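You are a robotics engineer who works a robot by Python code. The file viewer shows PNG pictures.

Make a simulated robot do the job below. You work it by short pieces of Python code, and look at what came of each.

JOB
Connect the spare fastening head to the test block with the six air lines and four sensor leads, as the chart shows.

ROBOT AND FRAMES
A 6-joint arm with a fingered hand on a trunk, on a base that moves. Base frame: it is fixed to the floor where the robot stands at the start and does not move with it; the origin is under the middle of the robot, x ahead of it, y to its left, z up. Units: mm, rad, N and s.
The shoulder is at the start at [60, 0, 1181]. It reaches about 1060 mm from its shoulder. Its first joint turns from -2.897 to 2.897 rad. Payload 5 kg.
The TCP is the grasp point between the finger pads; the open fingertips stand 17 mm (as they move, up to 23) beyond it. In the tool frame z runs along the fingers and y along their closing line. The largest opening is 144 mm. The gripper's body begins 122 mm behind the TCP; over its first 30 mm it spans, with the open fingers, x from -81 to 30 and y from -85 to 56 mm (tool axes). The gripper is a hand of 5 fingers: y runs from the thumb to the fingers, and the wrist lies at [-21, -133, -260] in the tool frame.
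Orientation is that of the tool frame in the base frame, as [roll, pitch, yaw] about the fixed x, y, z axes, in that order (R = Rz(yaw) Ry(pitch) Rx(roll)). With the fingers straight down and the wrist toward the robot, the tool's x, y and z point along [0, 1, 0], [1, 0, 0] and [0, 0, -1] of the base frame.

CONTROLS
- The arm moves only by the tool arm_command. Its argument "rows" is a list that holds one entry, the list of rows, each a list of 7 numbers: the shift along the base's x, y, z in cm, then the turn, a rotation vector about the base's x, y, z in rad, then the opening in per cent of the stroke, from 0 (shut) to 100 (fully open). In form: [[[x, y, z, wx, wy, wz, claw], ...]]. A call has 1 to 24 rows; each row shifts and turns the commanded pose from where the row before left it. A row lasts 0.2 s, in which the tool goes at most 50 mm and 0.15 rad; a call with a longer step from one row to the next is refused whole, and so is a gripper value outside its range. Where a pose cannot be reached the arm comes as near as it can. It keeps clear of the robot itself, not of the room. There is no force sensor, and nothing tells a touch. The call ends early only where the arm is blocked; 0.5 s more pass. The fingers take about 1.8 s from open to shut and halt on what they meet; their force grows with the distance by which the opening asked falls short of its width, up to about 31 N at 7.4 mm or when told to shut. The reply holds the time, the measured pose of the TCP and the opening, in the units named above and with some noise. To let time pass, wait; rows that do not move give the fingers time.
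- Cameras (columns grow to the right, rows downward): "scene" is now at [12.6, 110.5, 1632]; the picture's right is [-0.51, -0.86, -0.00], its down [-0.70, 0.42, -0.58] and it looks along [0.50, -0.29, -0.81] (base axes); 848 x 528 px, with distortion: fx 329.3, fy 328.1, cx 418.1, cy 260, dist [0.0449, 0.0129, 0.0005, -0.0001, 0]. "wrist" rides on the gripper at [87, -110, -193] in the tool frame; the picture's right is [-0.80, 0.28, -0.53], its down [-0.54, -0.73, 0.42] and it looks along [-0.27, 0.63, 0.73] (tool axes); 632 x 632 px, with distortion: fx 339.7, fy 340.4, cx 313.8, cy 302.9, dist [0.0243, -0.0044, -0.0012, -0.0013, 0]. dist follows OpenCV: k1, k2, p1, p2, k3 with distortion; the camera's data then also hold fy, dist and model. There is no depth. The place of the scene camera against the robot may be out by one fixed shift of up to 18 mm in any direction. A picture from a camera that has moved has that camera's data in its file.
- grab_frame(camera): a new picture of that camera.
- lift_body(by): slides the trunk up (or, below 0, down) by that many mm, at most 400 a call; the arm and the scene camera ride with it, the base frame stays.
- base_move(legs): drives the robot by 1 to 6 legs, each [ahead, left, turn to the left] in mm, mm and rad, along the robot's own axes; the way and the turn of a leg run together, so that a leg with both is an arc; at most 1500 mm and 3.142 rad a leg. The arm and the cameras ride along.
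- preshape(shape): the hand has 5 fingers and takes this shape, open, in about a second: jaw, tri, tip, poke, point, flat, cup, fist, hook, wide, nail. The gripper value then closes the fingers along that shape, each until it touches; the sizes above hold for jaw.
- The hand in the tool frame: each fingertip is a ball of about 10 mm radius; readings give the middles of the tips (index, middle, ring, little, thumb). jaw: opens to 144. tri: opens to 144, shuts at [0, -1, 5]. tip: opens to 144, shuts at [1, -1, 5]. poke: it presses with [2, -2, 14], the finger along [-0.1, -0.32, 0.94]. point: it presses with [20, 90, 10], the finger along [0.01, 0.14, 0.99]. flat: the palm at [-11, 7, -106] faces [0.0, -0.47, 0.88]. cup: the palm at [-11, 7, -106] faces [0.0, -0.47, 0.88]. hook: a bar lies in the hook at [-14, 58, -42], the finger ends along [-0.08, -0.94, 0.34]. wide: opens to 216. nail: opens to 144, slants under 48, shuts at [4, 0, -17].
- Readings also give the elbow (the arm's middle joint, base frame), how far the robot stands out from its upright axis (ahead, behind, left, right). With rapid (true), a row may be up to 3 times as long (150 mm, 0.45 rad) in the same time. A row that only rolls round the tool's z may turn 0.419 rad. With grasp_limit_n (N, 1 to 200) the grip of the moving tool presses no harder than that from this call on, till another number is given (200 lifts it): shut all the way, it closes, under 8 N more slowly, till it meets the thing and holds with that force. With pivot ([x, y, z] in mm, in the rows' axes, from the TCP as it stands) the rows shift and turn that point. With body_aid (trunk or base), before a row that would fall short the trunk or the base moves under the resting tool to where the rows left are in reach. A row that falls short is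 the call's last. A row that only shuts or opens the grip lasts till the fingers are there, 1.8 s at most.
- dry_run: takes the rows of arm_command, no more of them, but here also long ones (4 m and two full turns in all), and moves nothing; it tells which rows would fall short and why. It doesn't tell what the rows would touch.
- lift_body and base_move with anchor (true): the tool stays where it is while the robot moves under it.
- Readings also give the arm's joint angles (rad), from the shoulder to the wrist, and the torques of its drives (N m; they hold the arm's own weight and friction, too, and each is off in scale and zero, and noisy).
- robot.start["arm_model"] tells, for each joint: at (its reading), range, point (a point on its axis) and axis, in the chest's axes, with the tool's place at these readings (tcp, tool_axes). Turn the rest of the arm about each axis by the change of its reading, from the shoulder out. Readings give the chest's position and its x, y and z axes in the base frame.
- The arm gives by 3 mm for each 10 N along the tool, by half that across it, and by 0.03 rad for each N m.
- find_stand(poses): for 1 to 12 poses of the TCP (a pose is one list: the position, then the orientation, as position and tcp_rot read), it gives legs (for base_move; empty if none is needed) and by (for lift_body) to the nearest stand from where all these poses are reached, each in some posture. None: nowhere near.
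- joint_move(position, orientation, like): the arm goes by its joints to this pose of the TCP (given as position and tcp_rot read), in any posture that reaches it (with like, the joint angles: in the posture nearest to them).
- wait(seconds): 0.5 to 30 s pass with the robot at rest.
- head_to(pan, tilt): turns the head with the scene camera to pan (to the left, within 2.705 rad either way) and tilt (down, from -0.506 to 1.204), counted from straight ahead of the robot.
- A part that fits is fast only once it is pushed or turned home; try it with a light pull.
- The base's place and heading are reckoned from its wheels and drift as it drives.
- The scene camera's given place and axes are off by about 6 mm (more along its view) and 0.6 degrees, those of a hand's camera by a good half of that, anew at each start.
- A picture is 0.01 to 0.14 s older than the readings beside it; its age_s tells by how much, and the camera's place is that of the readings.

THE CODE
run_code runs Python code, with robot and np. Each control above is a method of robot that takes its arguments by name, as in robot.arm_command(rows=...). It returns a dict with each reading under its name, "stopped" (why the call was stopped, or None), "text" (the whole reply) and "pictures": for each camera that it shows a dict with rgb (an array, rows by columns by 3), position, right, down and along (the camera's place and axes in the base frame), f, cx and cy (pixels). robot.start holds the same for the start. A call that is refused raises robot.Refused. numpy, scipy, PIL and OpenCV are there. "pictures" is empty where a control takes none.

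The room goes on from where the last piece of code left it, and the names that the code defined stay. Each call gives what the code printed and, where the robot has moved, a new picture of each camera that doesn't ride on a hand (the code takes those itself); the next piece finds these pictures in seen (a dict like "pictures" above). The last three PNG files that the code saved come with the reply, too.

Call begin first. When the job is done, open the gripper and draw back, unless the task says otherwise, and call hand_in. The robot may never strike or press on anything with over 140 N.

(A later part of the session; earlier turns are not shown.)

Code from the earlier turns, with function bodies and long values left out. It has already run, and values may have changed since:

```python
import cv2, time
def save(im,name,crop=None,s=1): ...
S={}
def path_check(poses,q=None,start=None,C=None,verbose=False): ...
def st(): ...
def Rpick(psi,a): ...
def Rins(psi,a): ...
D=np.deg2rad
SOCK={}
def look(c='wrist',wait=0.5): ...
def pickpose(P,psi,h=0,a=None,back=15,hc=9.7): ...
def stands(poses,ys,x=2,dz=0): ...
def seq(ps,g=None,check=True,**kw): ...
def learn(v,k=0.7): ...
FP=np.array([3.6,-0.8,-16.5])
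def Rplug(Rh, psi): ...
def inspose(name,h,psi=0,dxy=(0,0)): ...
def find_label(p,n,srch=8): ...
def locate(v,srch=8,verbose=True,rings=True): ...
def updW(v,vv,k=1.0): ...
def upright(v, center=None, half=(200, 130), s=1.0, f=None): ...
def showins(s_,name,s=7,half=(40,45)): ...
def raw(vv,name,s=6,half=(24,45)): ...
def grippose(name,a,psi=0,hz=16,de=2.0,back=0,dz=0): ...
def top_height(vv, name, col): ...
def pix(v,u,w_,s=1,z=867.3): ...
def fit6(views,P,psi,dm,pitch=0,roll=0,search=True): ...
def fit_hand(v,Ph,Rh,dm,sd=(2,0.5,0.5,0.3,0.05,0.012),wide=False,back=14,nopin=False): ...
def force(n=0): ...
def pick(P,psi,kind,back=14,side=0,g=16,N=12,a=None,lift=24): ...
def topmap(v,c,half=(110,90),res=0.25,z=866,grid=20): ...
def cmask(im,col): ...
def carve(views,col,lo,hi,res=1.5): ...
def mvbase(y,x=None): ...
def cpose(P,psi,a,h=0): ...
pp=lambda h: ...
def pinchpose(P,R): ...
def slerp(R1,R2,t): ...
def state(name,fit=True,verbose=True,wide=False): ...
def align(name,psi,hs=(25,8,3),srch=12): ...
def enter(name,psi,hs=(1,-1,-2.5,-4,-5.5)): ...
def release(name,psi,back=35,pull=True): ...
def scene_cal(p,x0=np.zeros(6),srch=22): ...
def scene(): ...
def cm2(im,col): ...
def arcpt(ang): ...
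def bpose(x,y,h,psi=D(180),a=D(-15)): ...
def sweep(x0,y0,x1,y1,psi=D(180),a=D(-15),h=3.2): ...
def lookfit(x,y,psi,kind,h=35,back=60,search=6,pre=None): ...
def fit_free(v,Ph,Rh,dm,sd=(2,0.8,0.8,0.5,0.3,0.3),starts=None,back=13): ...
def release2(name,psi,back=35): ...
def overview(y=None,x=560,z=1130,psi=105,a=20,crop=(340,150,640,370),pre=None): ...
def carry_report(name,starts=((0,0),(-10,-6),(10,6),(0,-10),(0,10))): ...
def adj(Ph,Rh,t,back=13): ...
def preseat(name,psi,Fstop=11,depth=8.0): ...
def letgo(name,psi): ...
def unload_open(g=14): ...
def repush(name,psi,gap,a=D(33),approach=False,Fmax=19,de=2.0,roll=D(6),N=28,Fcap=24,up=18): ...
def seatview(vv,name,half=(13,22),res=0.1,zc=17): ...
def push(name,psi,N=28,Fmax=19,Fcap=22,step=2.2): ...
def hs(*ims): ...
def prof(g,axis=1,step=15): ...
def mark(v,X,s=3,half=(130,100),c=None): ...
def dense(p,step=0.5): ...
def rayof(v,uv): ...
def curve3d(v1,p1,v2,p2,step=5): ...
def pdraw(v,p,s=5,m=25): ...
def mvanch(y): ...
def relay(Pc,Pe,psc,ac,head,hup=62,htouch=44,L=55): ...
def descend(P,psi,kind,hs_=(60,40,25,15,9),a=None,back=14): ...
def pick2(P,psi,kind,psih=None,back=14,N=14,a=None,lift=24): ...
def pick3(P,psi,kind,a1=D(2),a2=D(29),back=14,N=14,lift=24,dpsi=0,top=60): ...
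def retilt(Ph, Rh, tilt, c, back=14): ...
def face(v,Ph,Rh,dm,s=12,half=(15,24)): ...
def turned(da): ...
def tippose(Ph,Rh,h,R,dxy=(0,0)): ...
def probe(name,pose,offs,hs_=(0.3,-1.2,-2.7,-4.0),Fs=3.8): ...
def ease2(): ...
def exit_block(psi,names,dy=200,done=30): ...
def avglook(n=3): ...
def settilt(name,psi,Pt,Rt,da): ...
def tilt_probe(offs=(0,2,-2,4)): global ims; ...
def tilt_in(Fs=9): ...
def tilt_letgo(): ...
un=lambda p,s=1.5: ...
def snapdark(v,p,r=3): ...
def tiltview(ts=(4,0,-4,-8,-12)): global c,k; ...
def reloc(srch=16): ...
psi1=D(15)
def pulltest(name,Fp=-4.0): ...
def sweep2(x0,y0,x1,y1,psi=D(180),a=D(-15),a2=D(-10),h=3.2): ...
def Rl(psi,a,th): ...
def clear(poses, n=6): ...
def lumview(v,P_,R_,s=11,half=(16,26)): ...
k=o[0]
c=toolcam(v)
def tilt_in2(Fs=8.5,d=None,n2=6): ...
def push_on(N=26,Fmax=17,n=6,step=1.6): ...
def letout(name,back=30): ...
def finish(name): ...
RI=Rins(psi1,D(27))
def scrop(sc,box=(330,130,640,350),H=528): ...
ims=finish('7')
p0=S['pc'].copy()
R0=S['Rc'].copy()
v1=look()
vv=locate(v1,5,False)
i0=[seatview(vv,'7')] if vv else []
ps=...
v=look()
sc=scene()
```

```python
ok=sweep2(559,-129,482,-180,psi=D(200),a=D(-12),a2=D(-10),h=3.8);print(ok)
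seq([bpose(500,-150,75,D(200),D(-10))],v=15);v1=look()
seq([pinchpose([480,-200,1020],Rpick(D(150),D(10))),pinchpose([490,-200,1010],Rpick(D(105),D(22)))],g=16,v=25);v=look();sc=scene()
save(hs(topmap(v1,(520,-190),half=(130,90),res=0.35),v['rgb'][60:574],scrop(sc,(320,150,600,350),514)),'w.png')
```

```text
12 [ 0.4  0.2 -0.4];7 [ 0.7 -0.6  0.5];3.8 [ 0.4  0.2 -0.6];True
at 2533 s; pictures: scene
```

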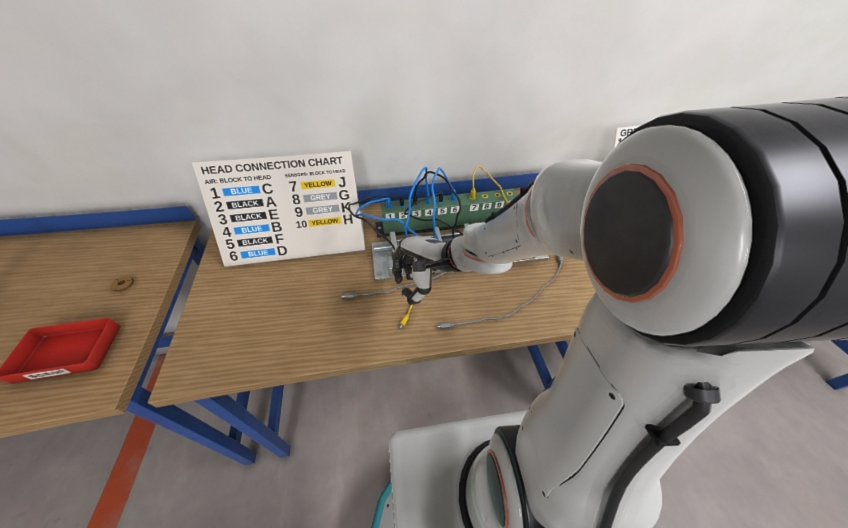

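```python
_save0=save
def save(im,n):
    if isinstance(im,np.ndarray) and im.shape[1]>1900: f=1900/im.shape[1];im=cv2.resize(im,None,fx=f,fy=f,interpolation=cv2.INTER_AREA)
    _save0(im,n)
i0=topmap(v1,(520,-190),half=(130,90),res=0.35);va=v
v,sc=overview(y=-600,x=480,z=1070,psi=150,a=0,pre=[pinchpose([440,-350,1070],Rpick(D(130),D(10)))],crop=(320,140,620,360))
save(hs(i0,topmap(sc,(560,-300),half=(300,150),res=0.55,grid=40)),'t.png')
```

```text
at 2539 s; pictures: scene, w.png, t.png
```

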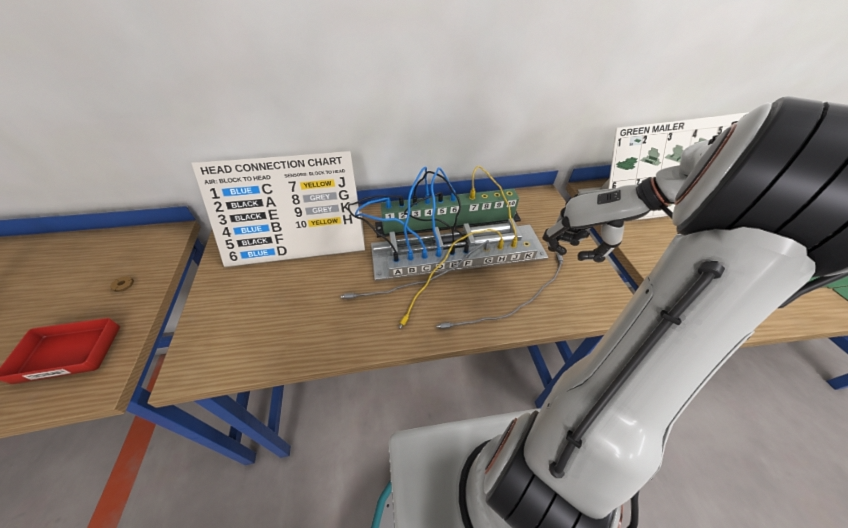

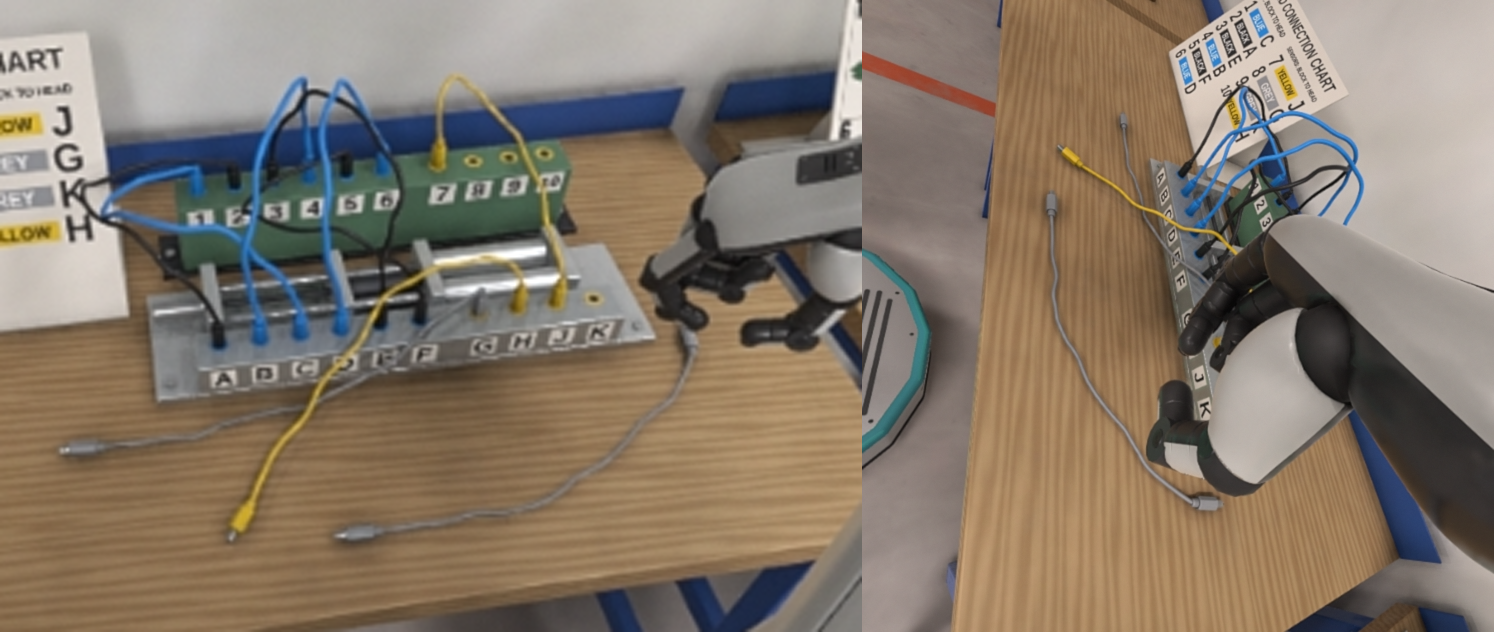

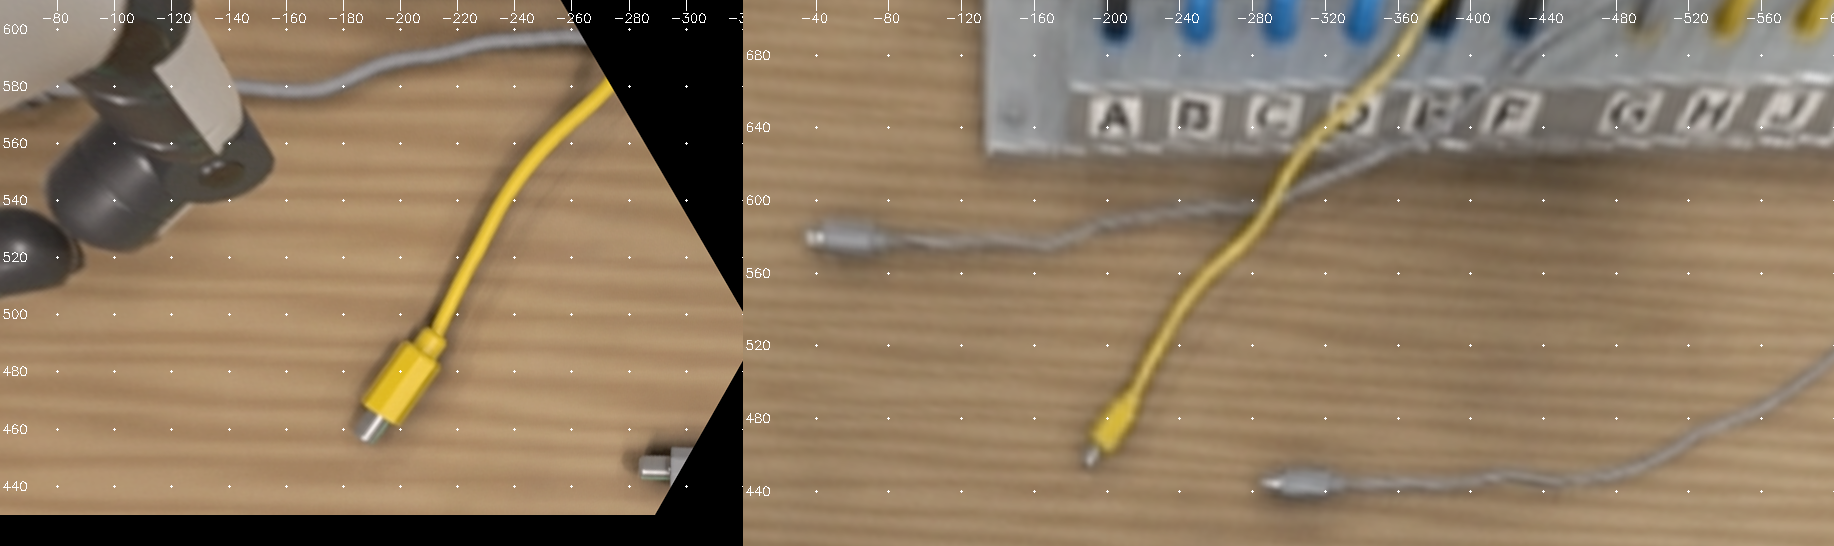

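```python
f=632/220
sy=np.array([(250,500),(275,450),(310,405),(335,370),(365,335),(385,300),(420,275),(470,258),(510,265),(520,285)])/f+[320,140]
wy=np.array([(1080,165),(1110,185),(1135,205),(1170,220),(1195,232),(1215,235),(1232,250)])-[862,0]
sg=np.array([(100,447),(190,437),(230,420),(300,408),(350,385),(400,360),(440,320),(480,292)])/f+[320,140]
wg=np.array([(1124,130),(1126,165),(1138,190),(1150,225),(1175,258),(1200,277)])-[862,0]
for a_,b_ in ((wy,sy),(wg,sg)):
    cc=curve3d(v,a_,sc,b_,step=2);print(cc[::max(len(cc)//10,1)].round(0))
```

```text
[[ 489. -214.  869.    2.]
 [ 510. -226.  871.    1.]
 [ 530. -239.  873.    0.]
 [ 550. -253.  876.    0.]
 [ 567. -272.  881.    0.]
 [ 584. -292.  894.    0.]
 [ 599. -311.  909.    0.]
 [ 612. -333.  926.    0.]
 [ 626. -352.  939.    0.]
 [ 639. -367.  955.    0.]
 [ 645. -388.  974.    0.]
 [ 650. -413.  986.    0.]]
[[ 503. -268.  991.    0.]
 [ 585. -105.  853.    0.]
 [ 575. -163.  865.    0.]
 [ 626. -111.  795.    0.]
 [ 560. -282.  916.    0.]
 [ 575. -294.  901.    0.]
 [ 591. -308.  887.    0.]
 [ 596. -339.  896.    0.]
 [ 602. -370.  909.    0.]
 [ 612. -392.  914.    0.]
 [ 624. -413.  924.    0.]]
at 2539 s; pictures: none, as the robot has not moved
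```

```python
P=np.array([580,-45,867.3]);ps_=D(92)
pk=[pickpose(P,ps_,60,a=D(14)),pickpose(P,ps_,0,a=D(14)),pickpose(P,ps_,0,a=D(31))]
car=[pinchpose([570,-90,940],Rl(110,30,0)),pinchpose([550,-150,1030],Rl(160,30,10)),pinchpose([550,-250,1130],Rl(190,29,40)),pinchpose([570,-400,1200],RI),pinchpose([600,-600,1210],RI),pinchpose([800,-620,1130],RI),pinchpose([844,-620,1015],RI),pinchpose([844,-517,975],RI)]
stands(pk+car,[-30,-130,-230,-330,-430,-480])
```

```text
-30 [(0.32, 46), (0.35, 51), (0.45, 81), (0.62, 108), (0.93, 101), (0.79, 97), (0.6, 76), None, None, None, None] None
-130 [(0.27, 34), (0.29, 48), (0.35, 74), (0.48, 94), (0.92, 113), (0.77, 110), (0.82, 102), (0.13, 2), None, None, None] None
-230 [(0.3, 26), (0.32, 46), (0.33, 71), (0.42, 79), (0.82, 118), (0.75, 118), (0.68, 120), (0.61, 71), None, None, None] None
-330 [(0.39, 19), (0.42, 39), (0.38, 68), (0.42, 65), (0.79, 117), (0.71, 120), (0.47, 129), (0.84, 98), (0.65, 46), None, (0.87, 67)] [ 0.54   1.188  0.     0.902 -1.393 -1.593  0.298]
-430 [(0.56, 21), (0.58, 29), (0.5, 62), (0.5, 52), (0.82, 112), (0.69, 117), (0.32, 129), (0.76, 116), (1.1, 82), (0.88, 67), (1.02, 89)] [ 0.412  1.036  0.     1.195 -1.354 -1.418  0.115]
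-480 [(0.67, 26), (0.69, 28), (0.59, 56), (0.57, 45), (0.87, 107), (0.66, 114), (0.27, 123), (0.65, 122), (1.24, 92), (1.02, 80), (1.07, 95)] [ 0.342  0.986  0.     1.291 -1.321 -1.342  0.047]
at 2539 s; pictures: none, as the robot has not moved
```

```python
seq([pinchpose([450,-400,1070],Rpick(D(130),D(15)))],v=30)
r=mvbase(-432);print(r['stopped'],S['r']['robot x, y, heading'])
seq([pinchpose([480,-340,1010],Rpick(D(118),D(24)))],v=30);v=look();vv=locate(v,16)
if vv: updW(v,vv)
print(SOCK['G'],SOCK['8'])
P,psi,im=lookfit(580,-45,D(92),'sen',h=40,back=35,search=10,pre=[pinchpose([520,-150,985],Rpick(D(100),D(27)))])
save(hs(im,S['lv']['rgb'],topmap(S['lv'],(580,-80),half=(90,70),res=0.25)),'w.png')
```

```text
[1.9, -434.1, 0.0]
None [1.9, -434.1, 0.0]
 loc 1 A B [ 0.17   2.417 -0.037  0.112  0.515 -2.486] res 0.05
[ 658.844 -478.251  910.959] [ 844.363 -517.895  960.959]
plug [579.651 -46.986 867.3  ] 84.9 109
at 2551 s; pictures: scene, w.png
```

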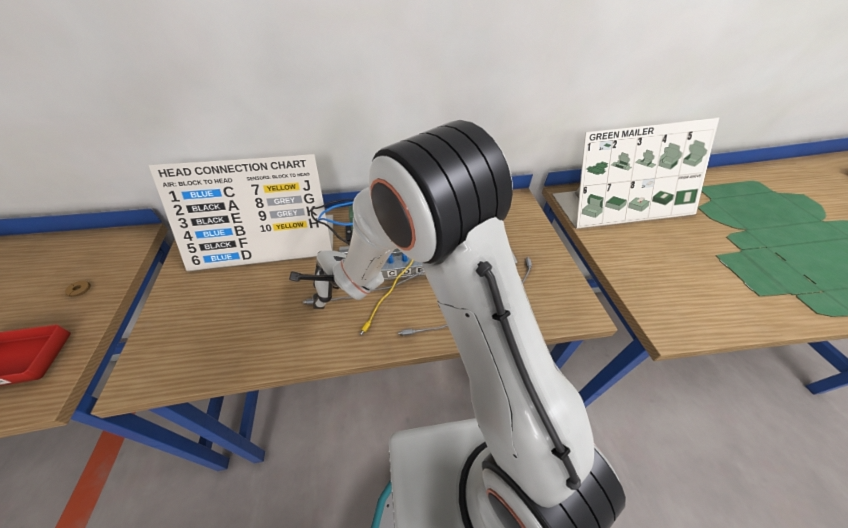

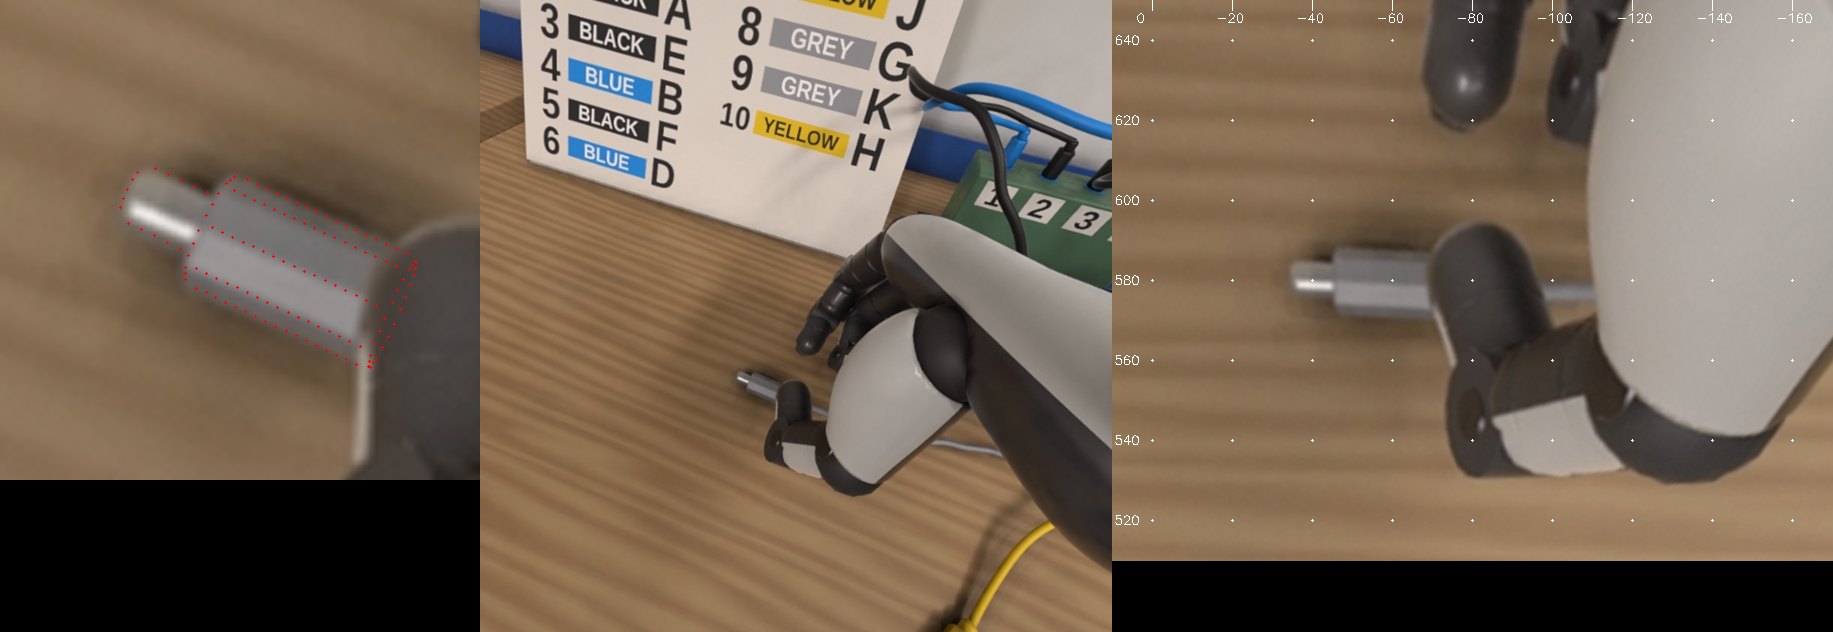

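```python
ok=pick4(P,D(86.5),'sen',a1=D(19),a2=D(33),back=14.5,N=16,dpsi=D(3),top=42);print(ok)
```

```text
h 8 [ 0.1 -1.4 -1.3] [ 0.3  0.3 -0.8] [578.5 -46.6 867.3] 87.0 104
 h 4 [ 0.  -1.9 -0.9] [ 0.2  0.2 -0.8] [578.8 -47.5 867.3] 86.6 112
 h 2 [-0.6 -0.4  0.8] [ 1.1  1.1 -1.5] [578.8 -46.1 867.3] 86.5 114
 h 0.7 [ 0.1 -1.   0.3] [0.4 1.1 0.3] [578.6 -46.6 867.3] 87.1 114
 h -0.6 [ 0.8 -1.4  0.8] [2.6 1.2 0.6] [578.7 -46.9 867.3] 87.0 112
 h -2 [ 0.8 -0.9  2.2] [1.4 4.3 3.3] [579.  -46.7 867.3] 86.9 113
 shut 11.6 [  5.7  15.3 -17. ] [  4.3 -17.8 -19.7] [1.  1.2 1.8]
  a 24 10.9 [ 0.3 -2.3  1.3] [ 2.4 -0.2  1.4]
  a 28 10.4 [-0.  -0.6  0.7] [2.  0.2 2.6]
  a 33 10.4 [0.6 0.2 1.7] [2.8 2.1 0.5]
 flat [580.44  -45.052 867.3  ] 84.90609595280628 91.05165106877159
 table fit [ 0.093  0.344 -0.052  5.969 -0.113 -0.789] 115 [15.603 -0.013 -5.023] [0.836 0.097 0.541]
 lifted 8.7 [  4.8  13.6 -15.8] [  3.3 -17.5 -18.3] [ -0.051  -0.172   0.054 -11.297  -0.914   0.114] 78
True
at 2570 s; pictures: scene, a.png
```

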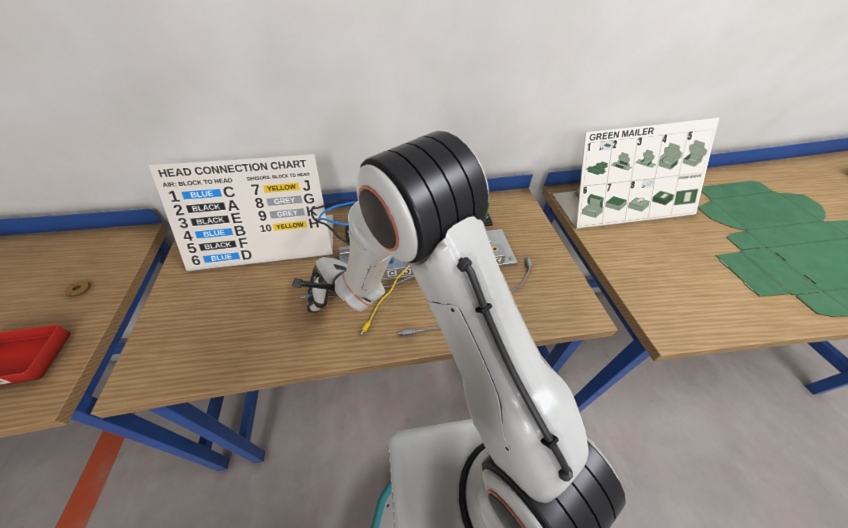

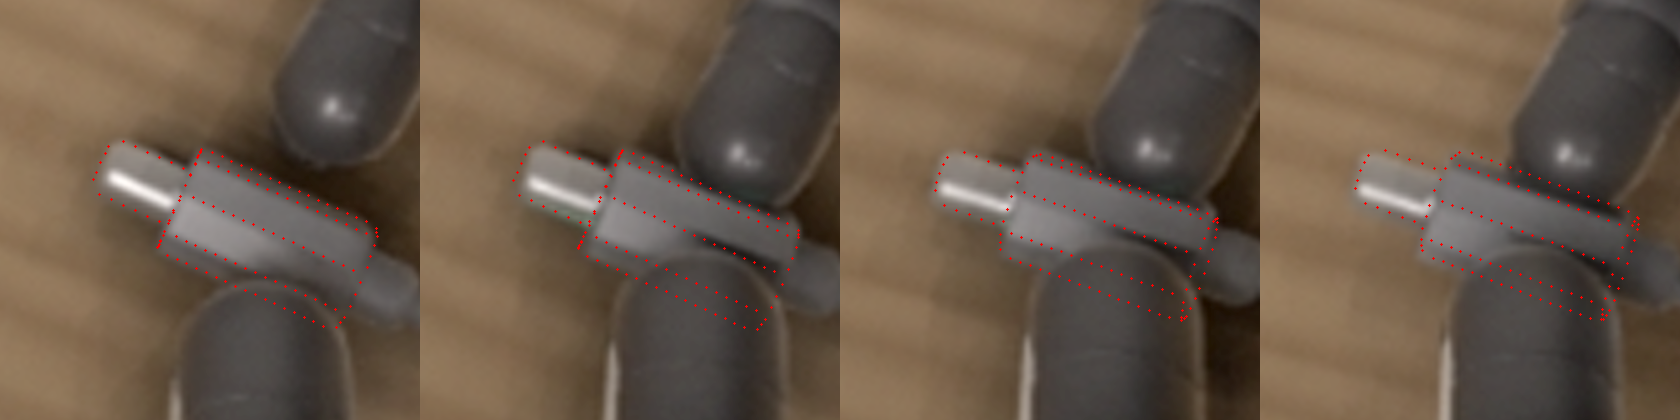

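```python
S['Ph0'],S['Rh0']=S['Ph'],S['Rh']
car=[pinchpose([565,-90,930],Rl(100,32,0)),pinchpose([540,-140,1010],Rl(145,31,5)),pinchpose([545,-220,1110],Rl(188,30,35)),pinchpose([570,-370,1200],RI)]
print(clear(car),path_check(car))
seq(car[:3],v=15,wv=0.08);sc1=scene();v1=look();seq(car[3:],v=15,wv=0.08);v=look();sc=scene();print(v['width'],v['tips'][[0,4]].ravel())
save(hs(scrop(sc1,(290,130,560,350),480),scrop(sc,(290,130,560,350),480),upright(v,(640,-400,1060),s=0.9,half=(330,267))[0]),'w.png')
```

```text
[8, 6, 33] {'q': array([ 0.346, -0.101,  0.   ,  2.281, -1.357, -1.361,  0.158]), 'margin': np.float64(0.28), 'smin': np.float64(51.8), 'err': np.float64(0.0), 'jump': np.float64(0.29)}
7.5 [  4.8  13.6 -15.8   3.9 -17.2 -18. ]
at 2584 s; pictures: scene, w.png
```

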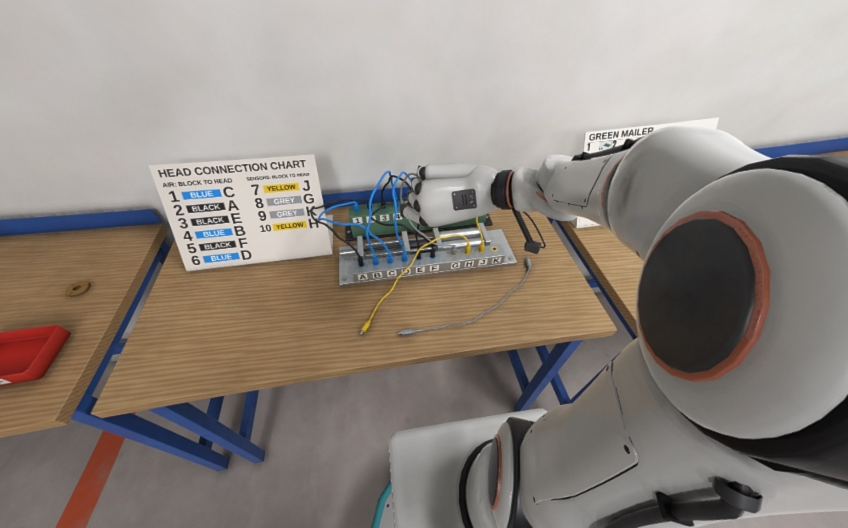

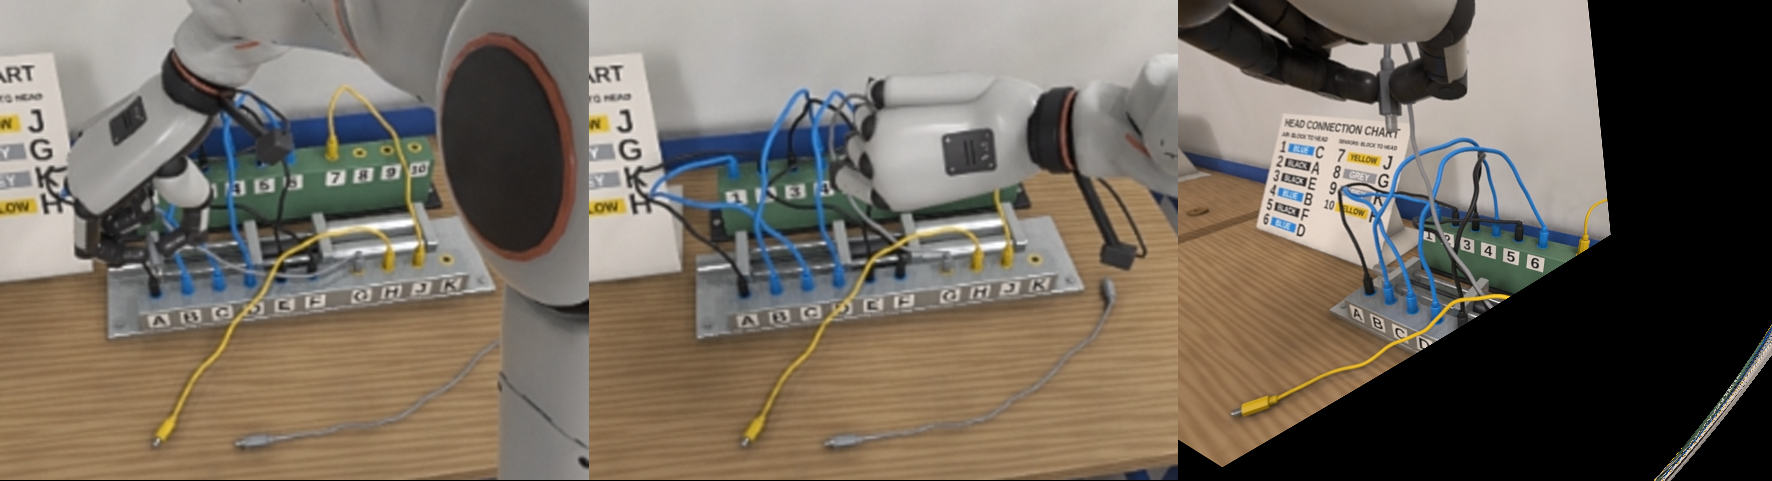

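```python
car=[pinchpose([590,-500,1220],RI),pinchpose([610,-620,1210],RI),pinchpose([740,-660,1160],RI),pinchpose([800,-660,1090],RI)]
print(path_check(car+[pinchpose([844,-630,1010],RI)]))
seq(car[:2],v=15,wv=0.08);sc1=scene();seq(car[2:],v=15,wv=0.08);v=look();sc=scene();print(v['width'],v['tips'][[0,4]].ravel())
save(hs(scrop(sc1,(380,100,620,300),480),scrop(sc,(380,100,620,300),480),upright(v,(780,-580,1040),s=0.9,half=(330,267))[0]),'w.png')
```

```text
{'q': array([ 0.556,  1.152,  0.   ,  0.876, -1.395, -1.631,  0.371]), 'margin': np.float64(0.33), 'smin': np.float64(64.1), 'err': np.float64(0.0), 'jump': np.float64(0.12)}
6.3 [  5.1  12.5 -16.5   4.1 -15.3 -18.4]
at 2595 s; pictures: scene, w.png
```

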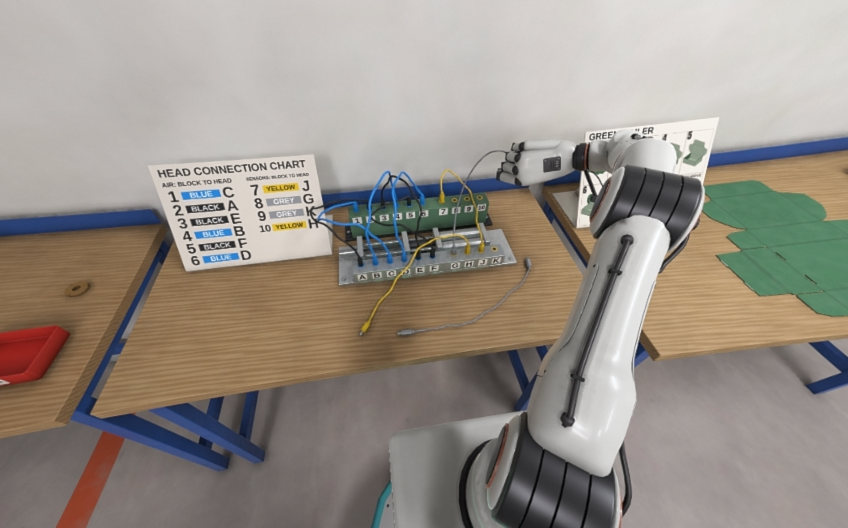

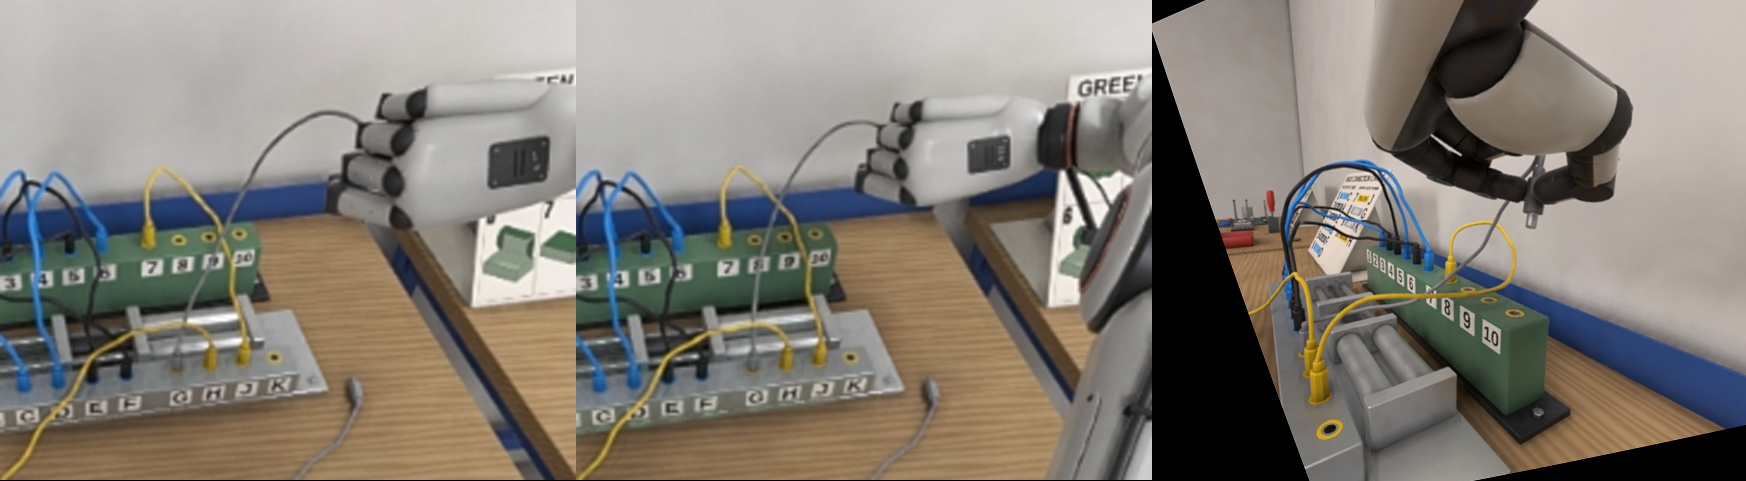

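```python
v=tiltview(ts=(8,3,-2,-7));S['Ph'],S['Rh']=k[2],k[3]
seq([inspose('8',60,psi1,(-10,-115)),inspose('8',22,psi1,(-2,-105))],v=10);v1=look();vv=locate(v1,8)
if vv: updW(v1,vv)
sc=scene()
save(hs(scrop(sc,(400,120,600,280),560),upright(v1,s=1.2,half=(280,233))[0]),'w.png');print(v1['width'],v1['tips'][[0,4]].ravel(),v1['position'])
```

```text
6.3 [  5.1  12.5 -16.5   4.1 -15.3 -18.4]
(0, 0) [ 1.7  0.3 -0.4 17.6 -7.8  2.2] 158.8
(-6, 2) [ 1.8  0.2 -0.3 18.7 -7.7  2.8] 159.4
(-12, 4) [  2.1   0.4  -0.3  10.1 -12.4   4. ] 161.3
(6, -2) [  2.    1.1  -0.8  18.7 -10.7   0.2] 168.5
fit tilt 2.6
8 [17.6 -0.3 -4.5] [0.892 0.119 0.436] 26.1
3 [18.  -0.9 -5.5] [0.927 0.078 0.368] 21.7
-2 [18.4 -1.5 -6.5] [0.954 0.036 0.297] 17.3
-7 [18.8 -2.1 -7.5] [ 0.975 -0.006  0.223] 12.9
 loc 8 9 10 [ 0.838 -0.53   0.361  0.345  0.081  0.975] res 0.03
6.4 [  5.1  12.5 -16.5   4.1 -15.3 -18.4] [ 675.273 -790.503 1002.664]
at 2601 s; pictures: scene, a.png, w.png
```

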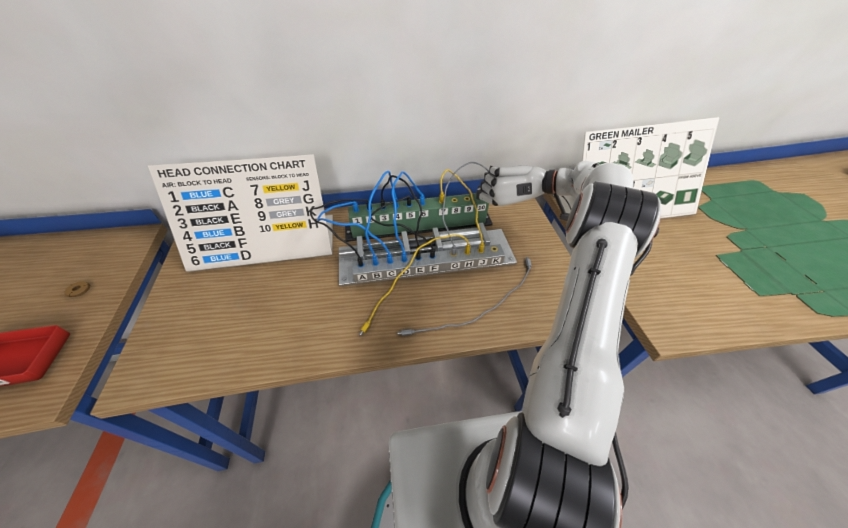

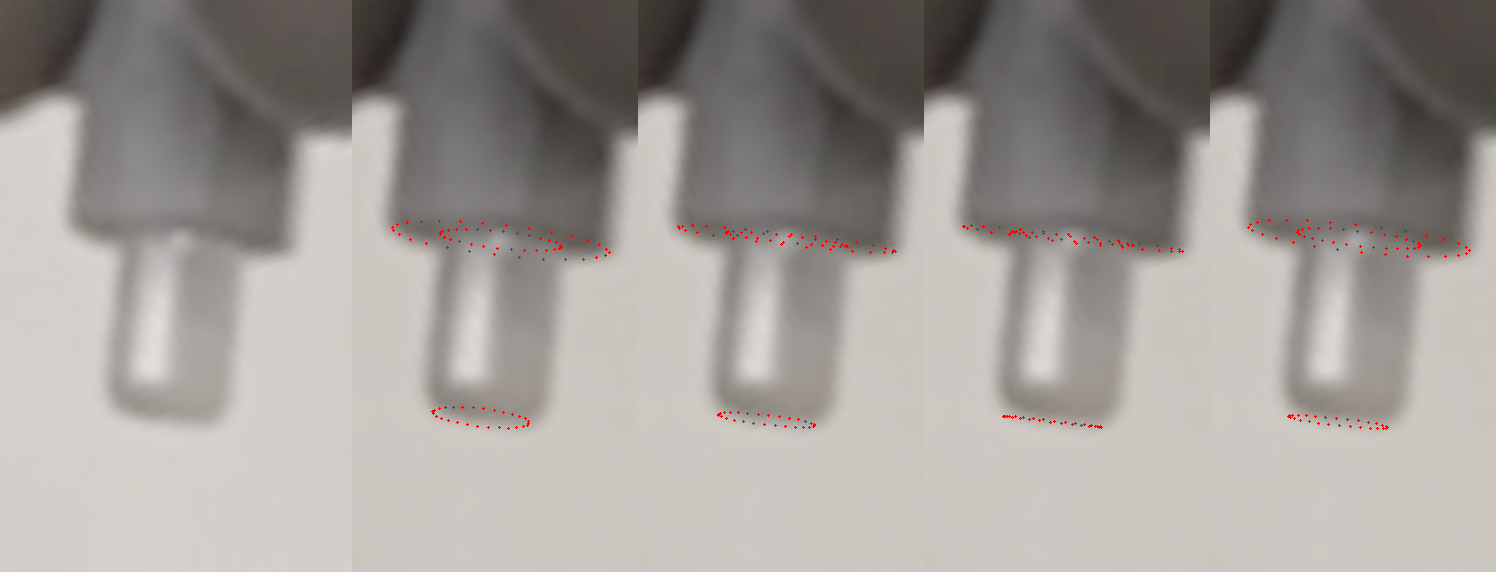

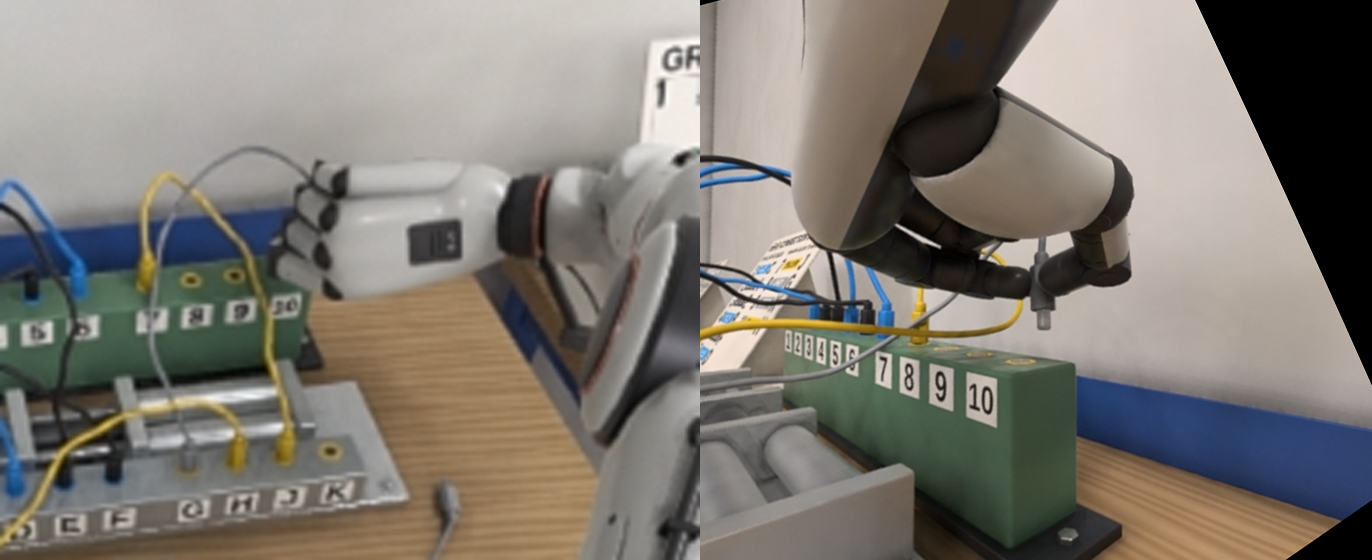

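```python
Pt,Rt=retilt(k[2],k[3],D(-6),c);S['Ph'],S['Rh']=Pt,Rt;settilt('8',psi1,Pt,Rt,D(8));tp=S['tl']['tp']
ims=[]
for h,d in ((26,(-2,-78)),(13,(-2,-72)),(13,(-2,-35)),(13,(-1,0))):
    seq([tp(0,h,d)],v=7);v=look();ims.append(upright(v,s=1.0,half=(235,190))[0])
sc=scene();print(v['width'],v['tips'][[0,4]].ravel(),v['position'])
save(hs(*ims),'a.png');save(scrop(sc,(400,120,600,280),560),'w.png')
```

```text
6.4 [  5.1  12.5 -16.5   4.1 -15.3 -18.4] [ 675.82  -678.546  990.122]
at 2610 s; pictures: scene, a.png, w.png
```

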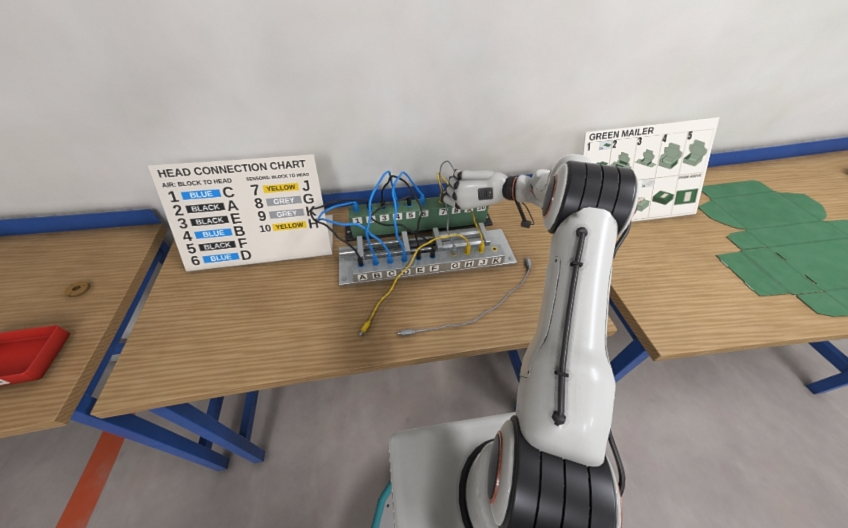

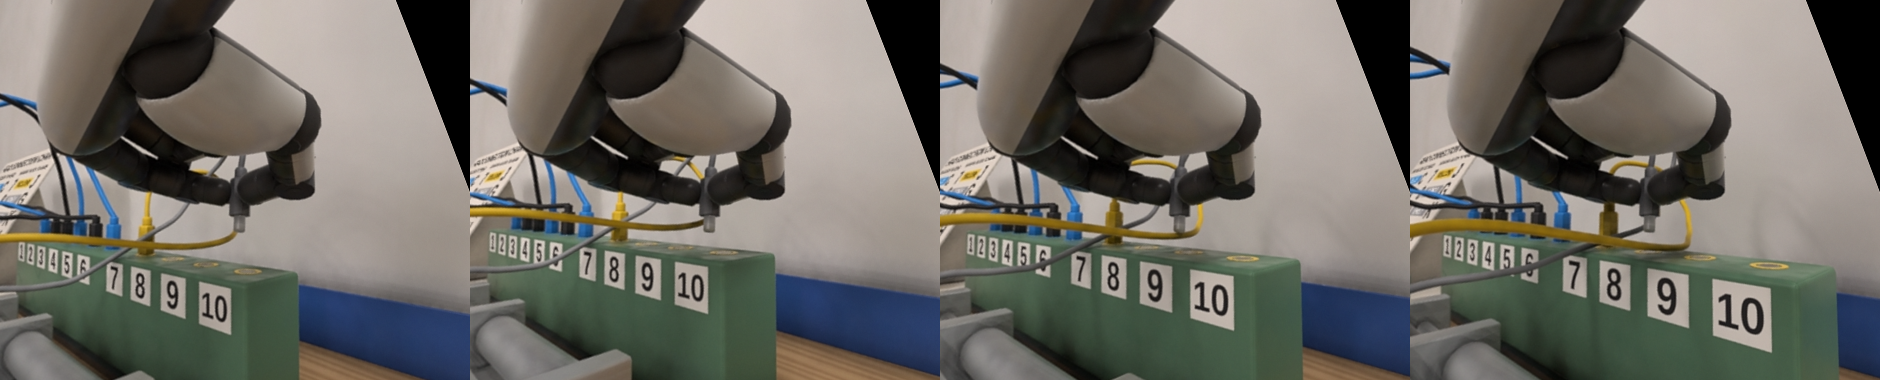

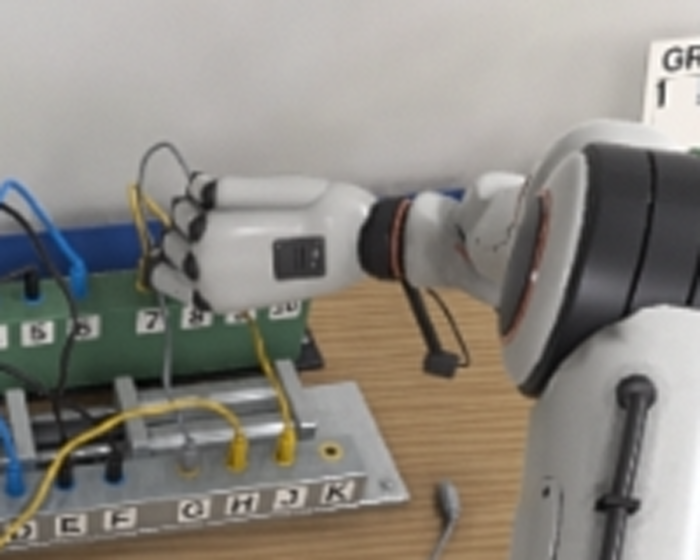

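```python
v=avglook();vv=locate(v,5,False) or v
im,pr=upright(vv,SOCK['8']+[0,0,22],s=4,half=(130,90));im=(255*(im/255.)**0.7).astype(np.uint8).copy()
for n in ('7','8','9'):
    u=pr([SOCK[n]])[0];cv2.circle(im,(int(u[0]),int(u[1])),3,(255,0,0),-1)
save(im,'a.png')
```

```text
at 2612 s; pictures: scene, a.png
```

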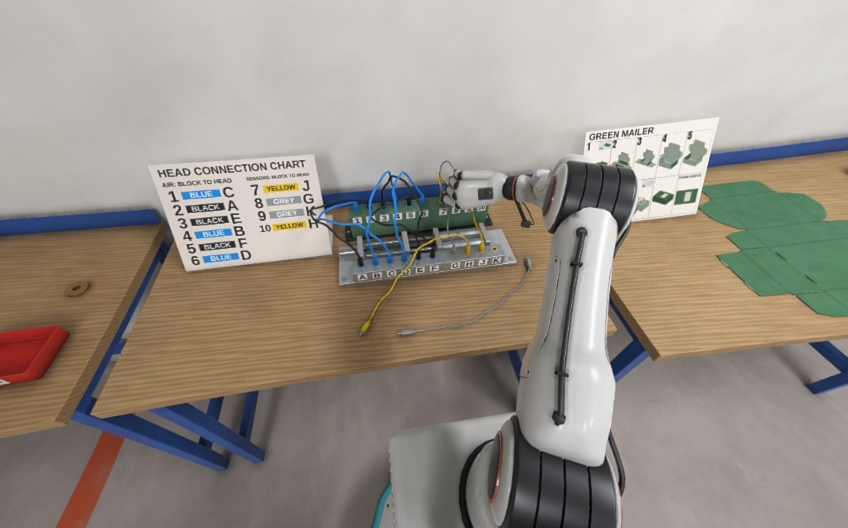

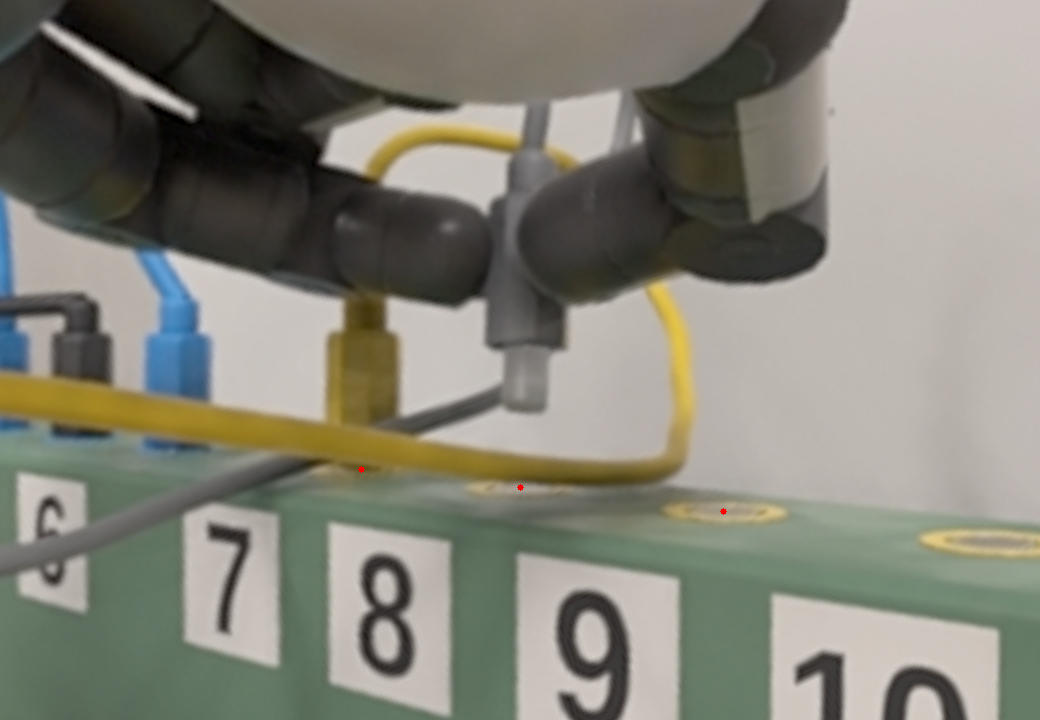

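```python
def zv(name,s=2.2,half=(105,85)):
    v=look();vv=locate(v,4,False) or v
    im,pr=upright(vv,v['tp']+v['tR']@FP+[0,0,-8],s=s,half=half);im=(255*(im/255.)**0.7).astype(np.uint8).copy()
    u=pr([SOCK[name]])[0];cv2.circle(im,(int(u[0]),int(u[1])),2,(255,0,0),-1);learn(vv,0.7);return im
ims=[]
for h,d in ((20,(0,-25)),(20,(0,-62)),(3.5,(0,-62)),(3.5,(0,-30))):
    seq([tp(0,h,d)],v=6);ims.append(zv('8'))
save(hs(*ims),'a.png')
```

```text
at 2620 s; pictures: scene, a.png
```

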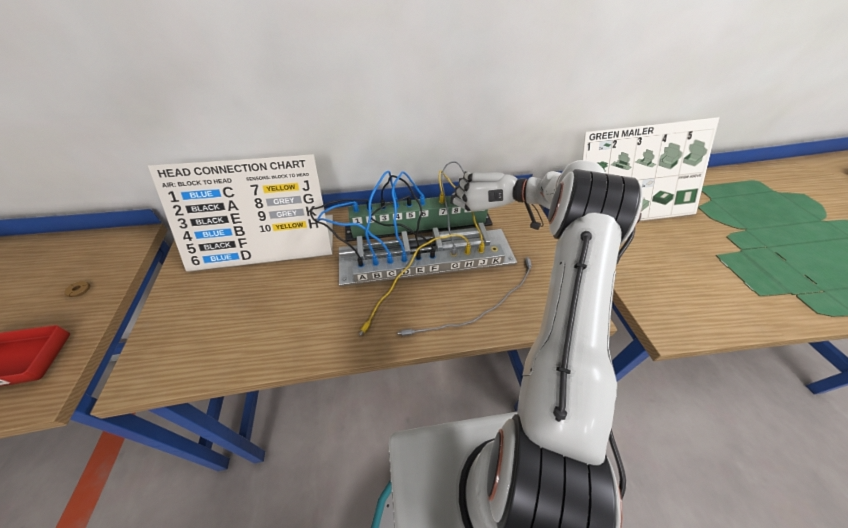

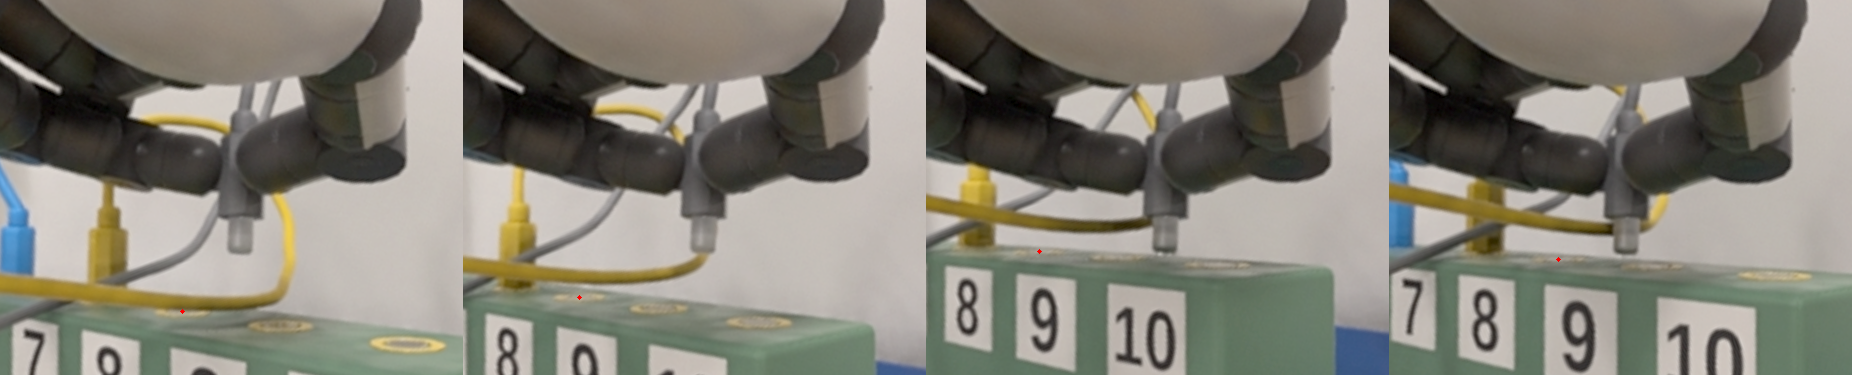

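```python
ims=[]
for h,d in ((3,(0,-14)),(3,(0,0))):
    seq([tp(0,h,d)],v=5);ims.append(zv('8'))
v=tiltview(ts=(0,-4,-8,-12));vv=locate(v,4,False)
save(hs(*ims,raw(vv,'8',s=5,half=(20,37))),'w.png')
```

```text
6.4 [  5.1  12.5 -16.5   4.1 -15.3 -18.4]
(0, 0) [-0.1 -0.2 -0.4 -0.7  4.7 -2.2] 170.1
(-6, 2) [-0.1 -0.3 -0.3  0.9  4.9 -2.1] 169.6
(-12, 4) [-0.1 -0.3  0.1 -2.7  5.6 -1.4] 164.2
(6, -2) [-0.1 -0.2 -0.3 -0.6  4.6 -2.2] 170.1
fit tilt -1.0
0 [18.1 -1.4 -5.6] [0.941 0.031 0.337] 19.7
-4 [18.4 -1.9 -6.4] [ 0.96  -0.002  0.279] 16.2
-8 [18.7 -2.3 -7.2] [ 0.975 -0.036  0.219] 12.7
-12 [19.  -2.8 -8.1] [ 0.985 -0.069  0.159] 9.2
at 2626 s; pictures: scene, a.png, w.png
```

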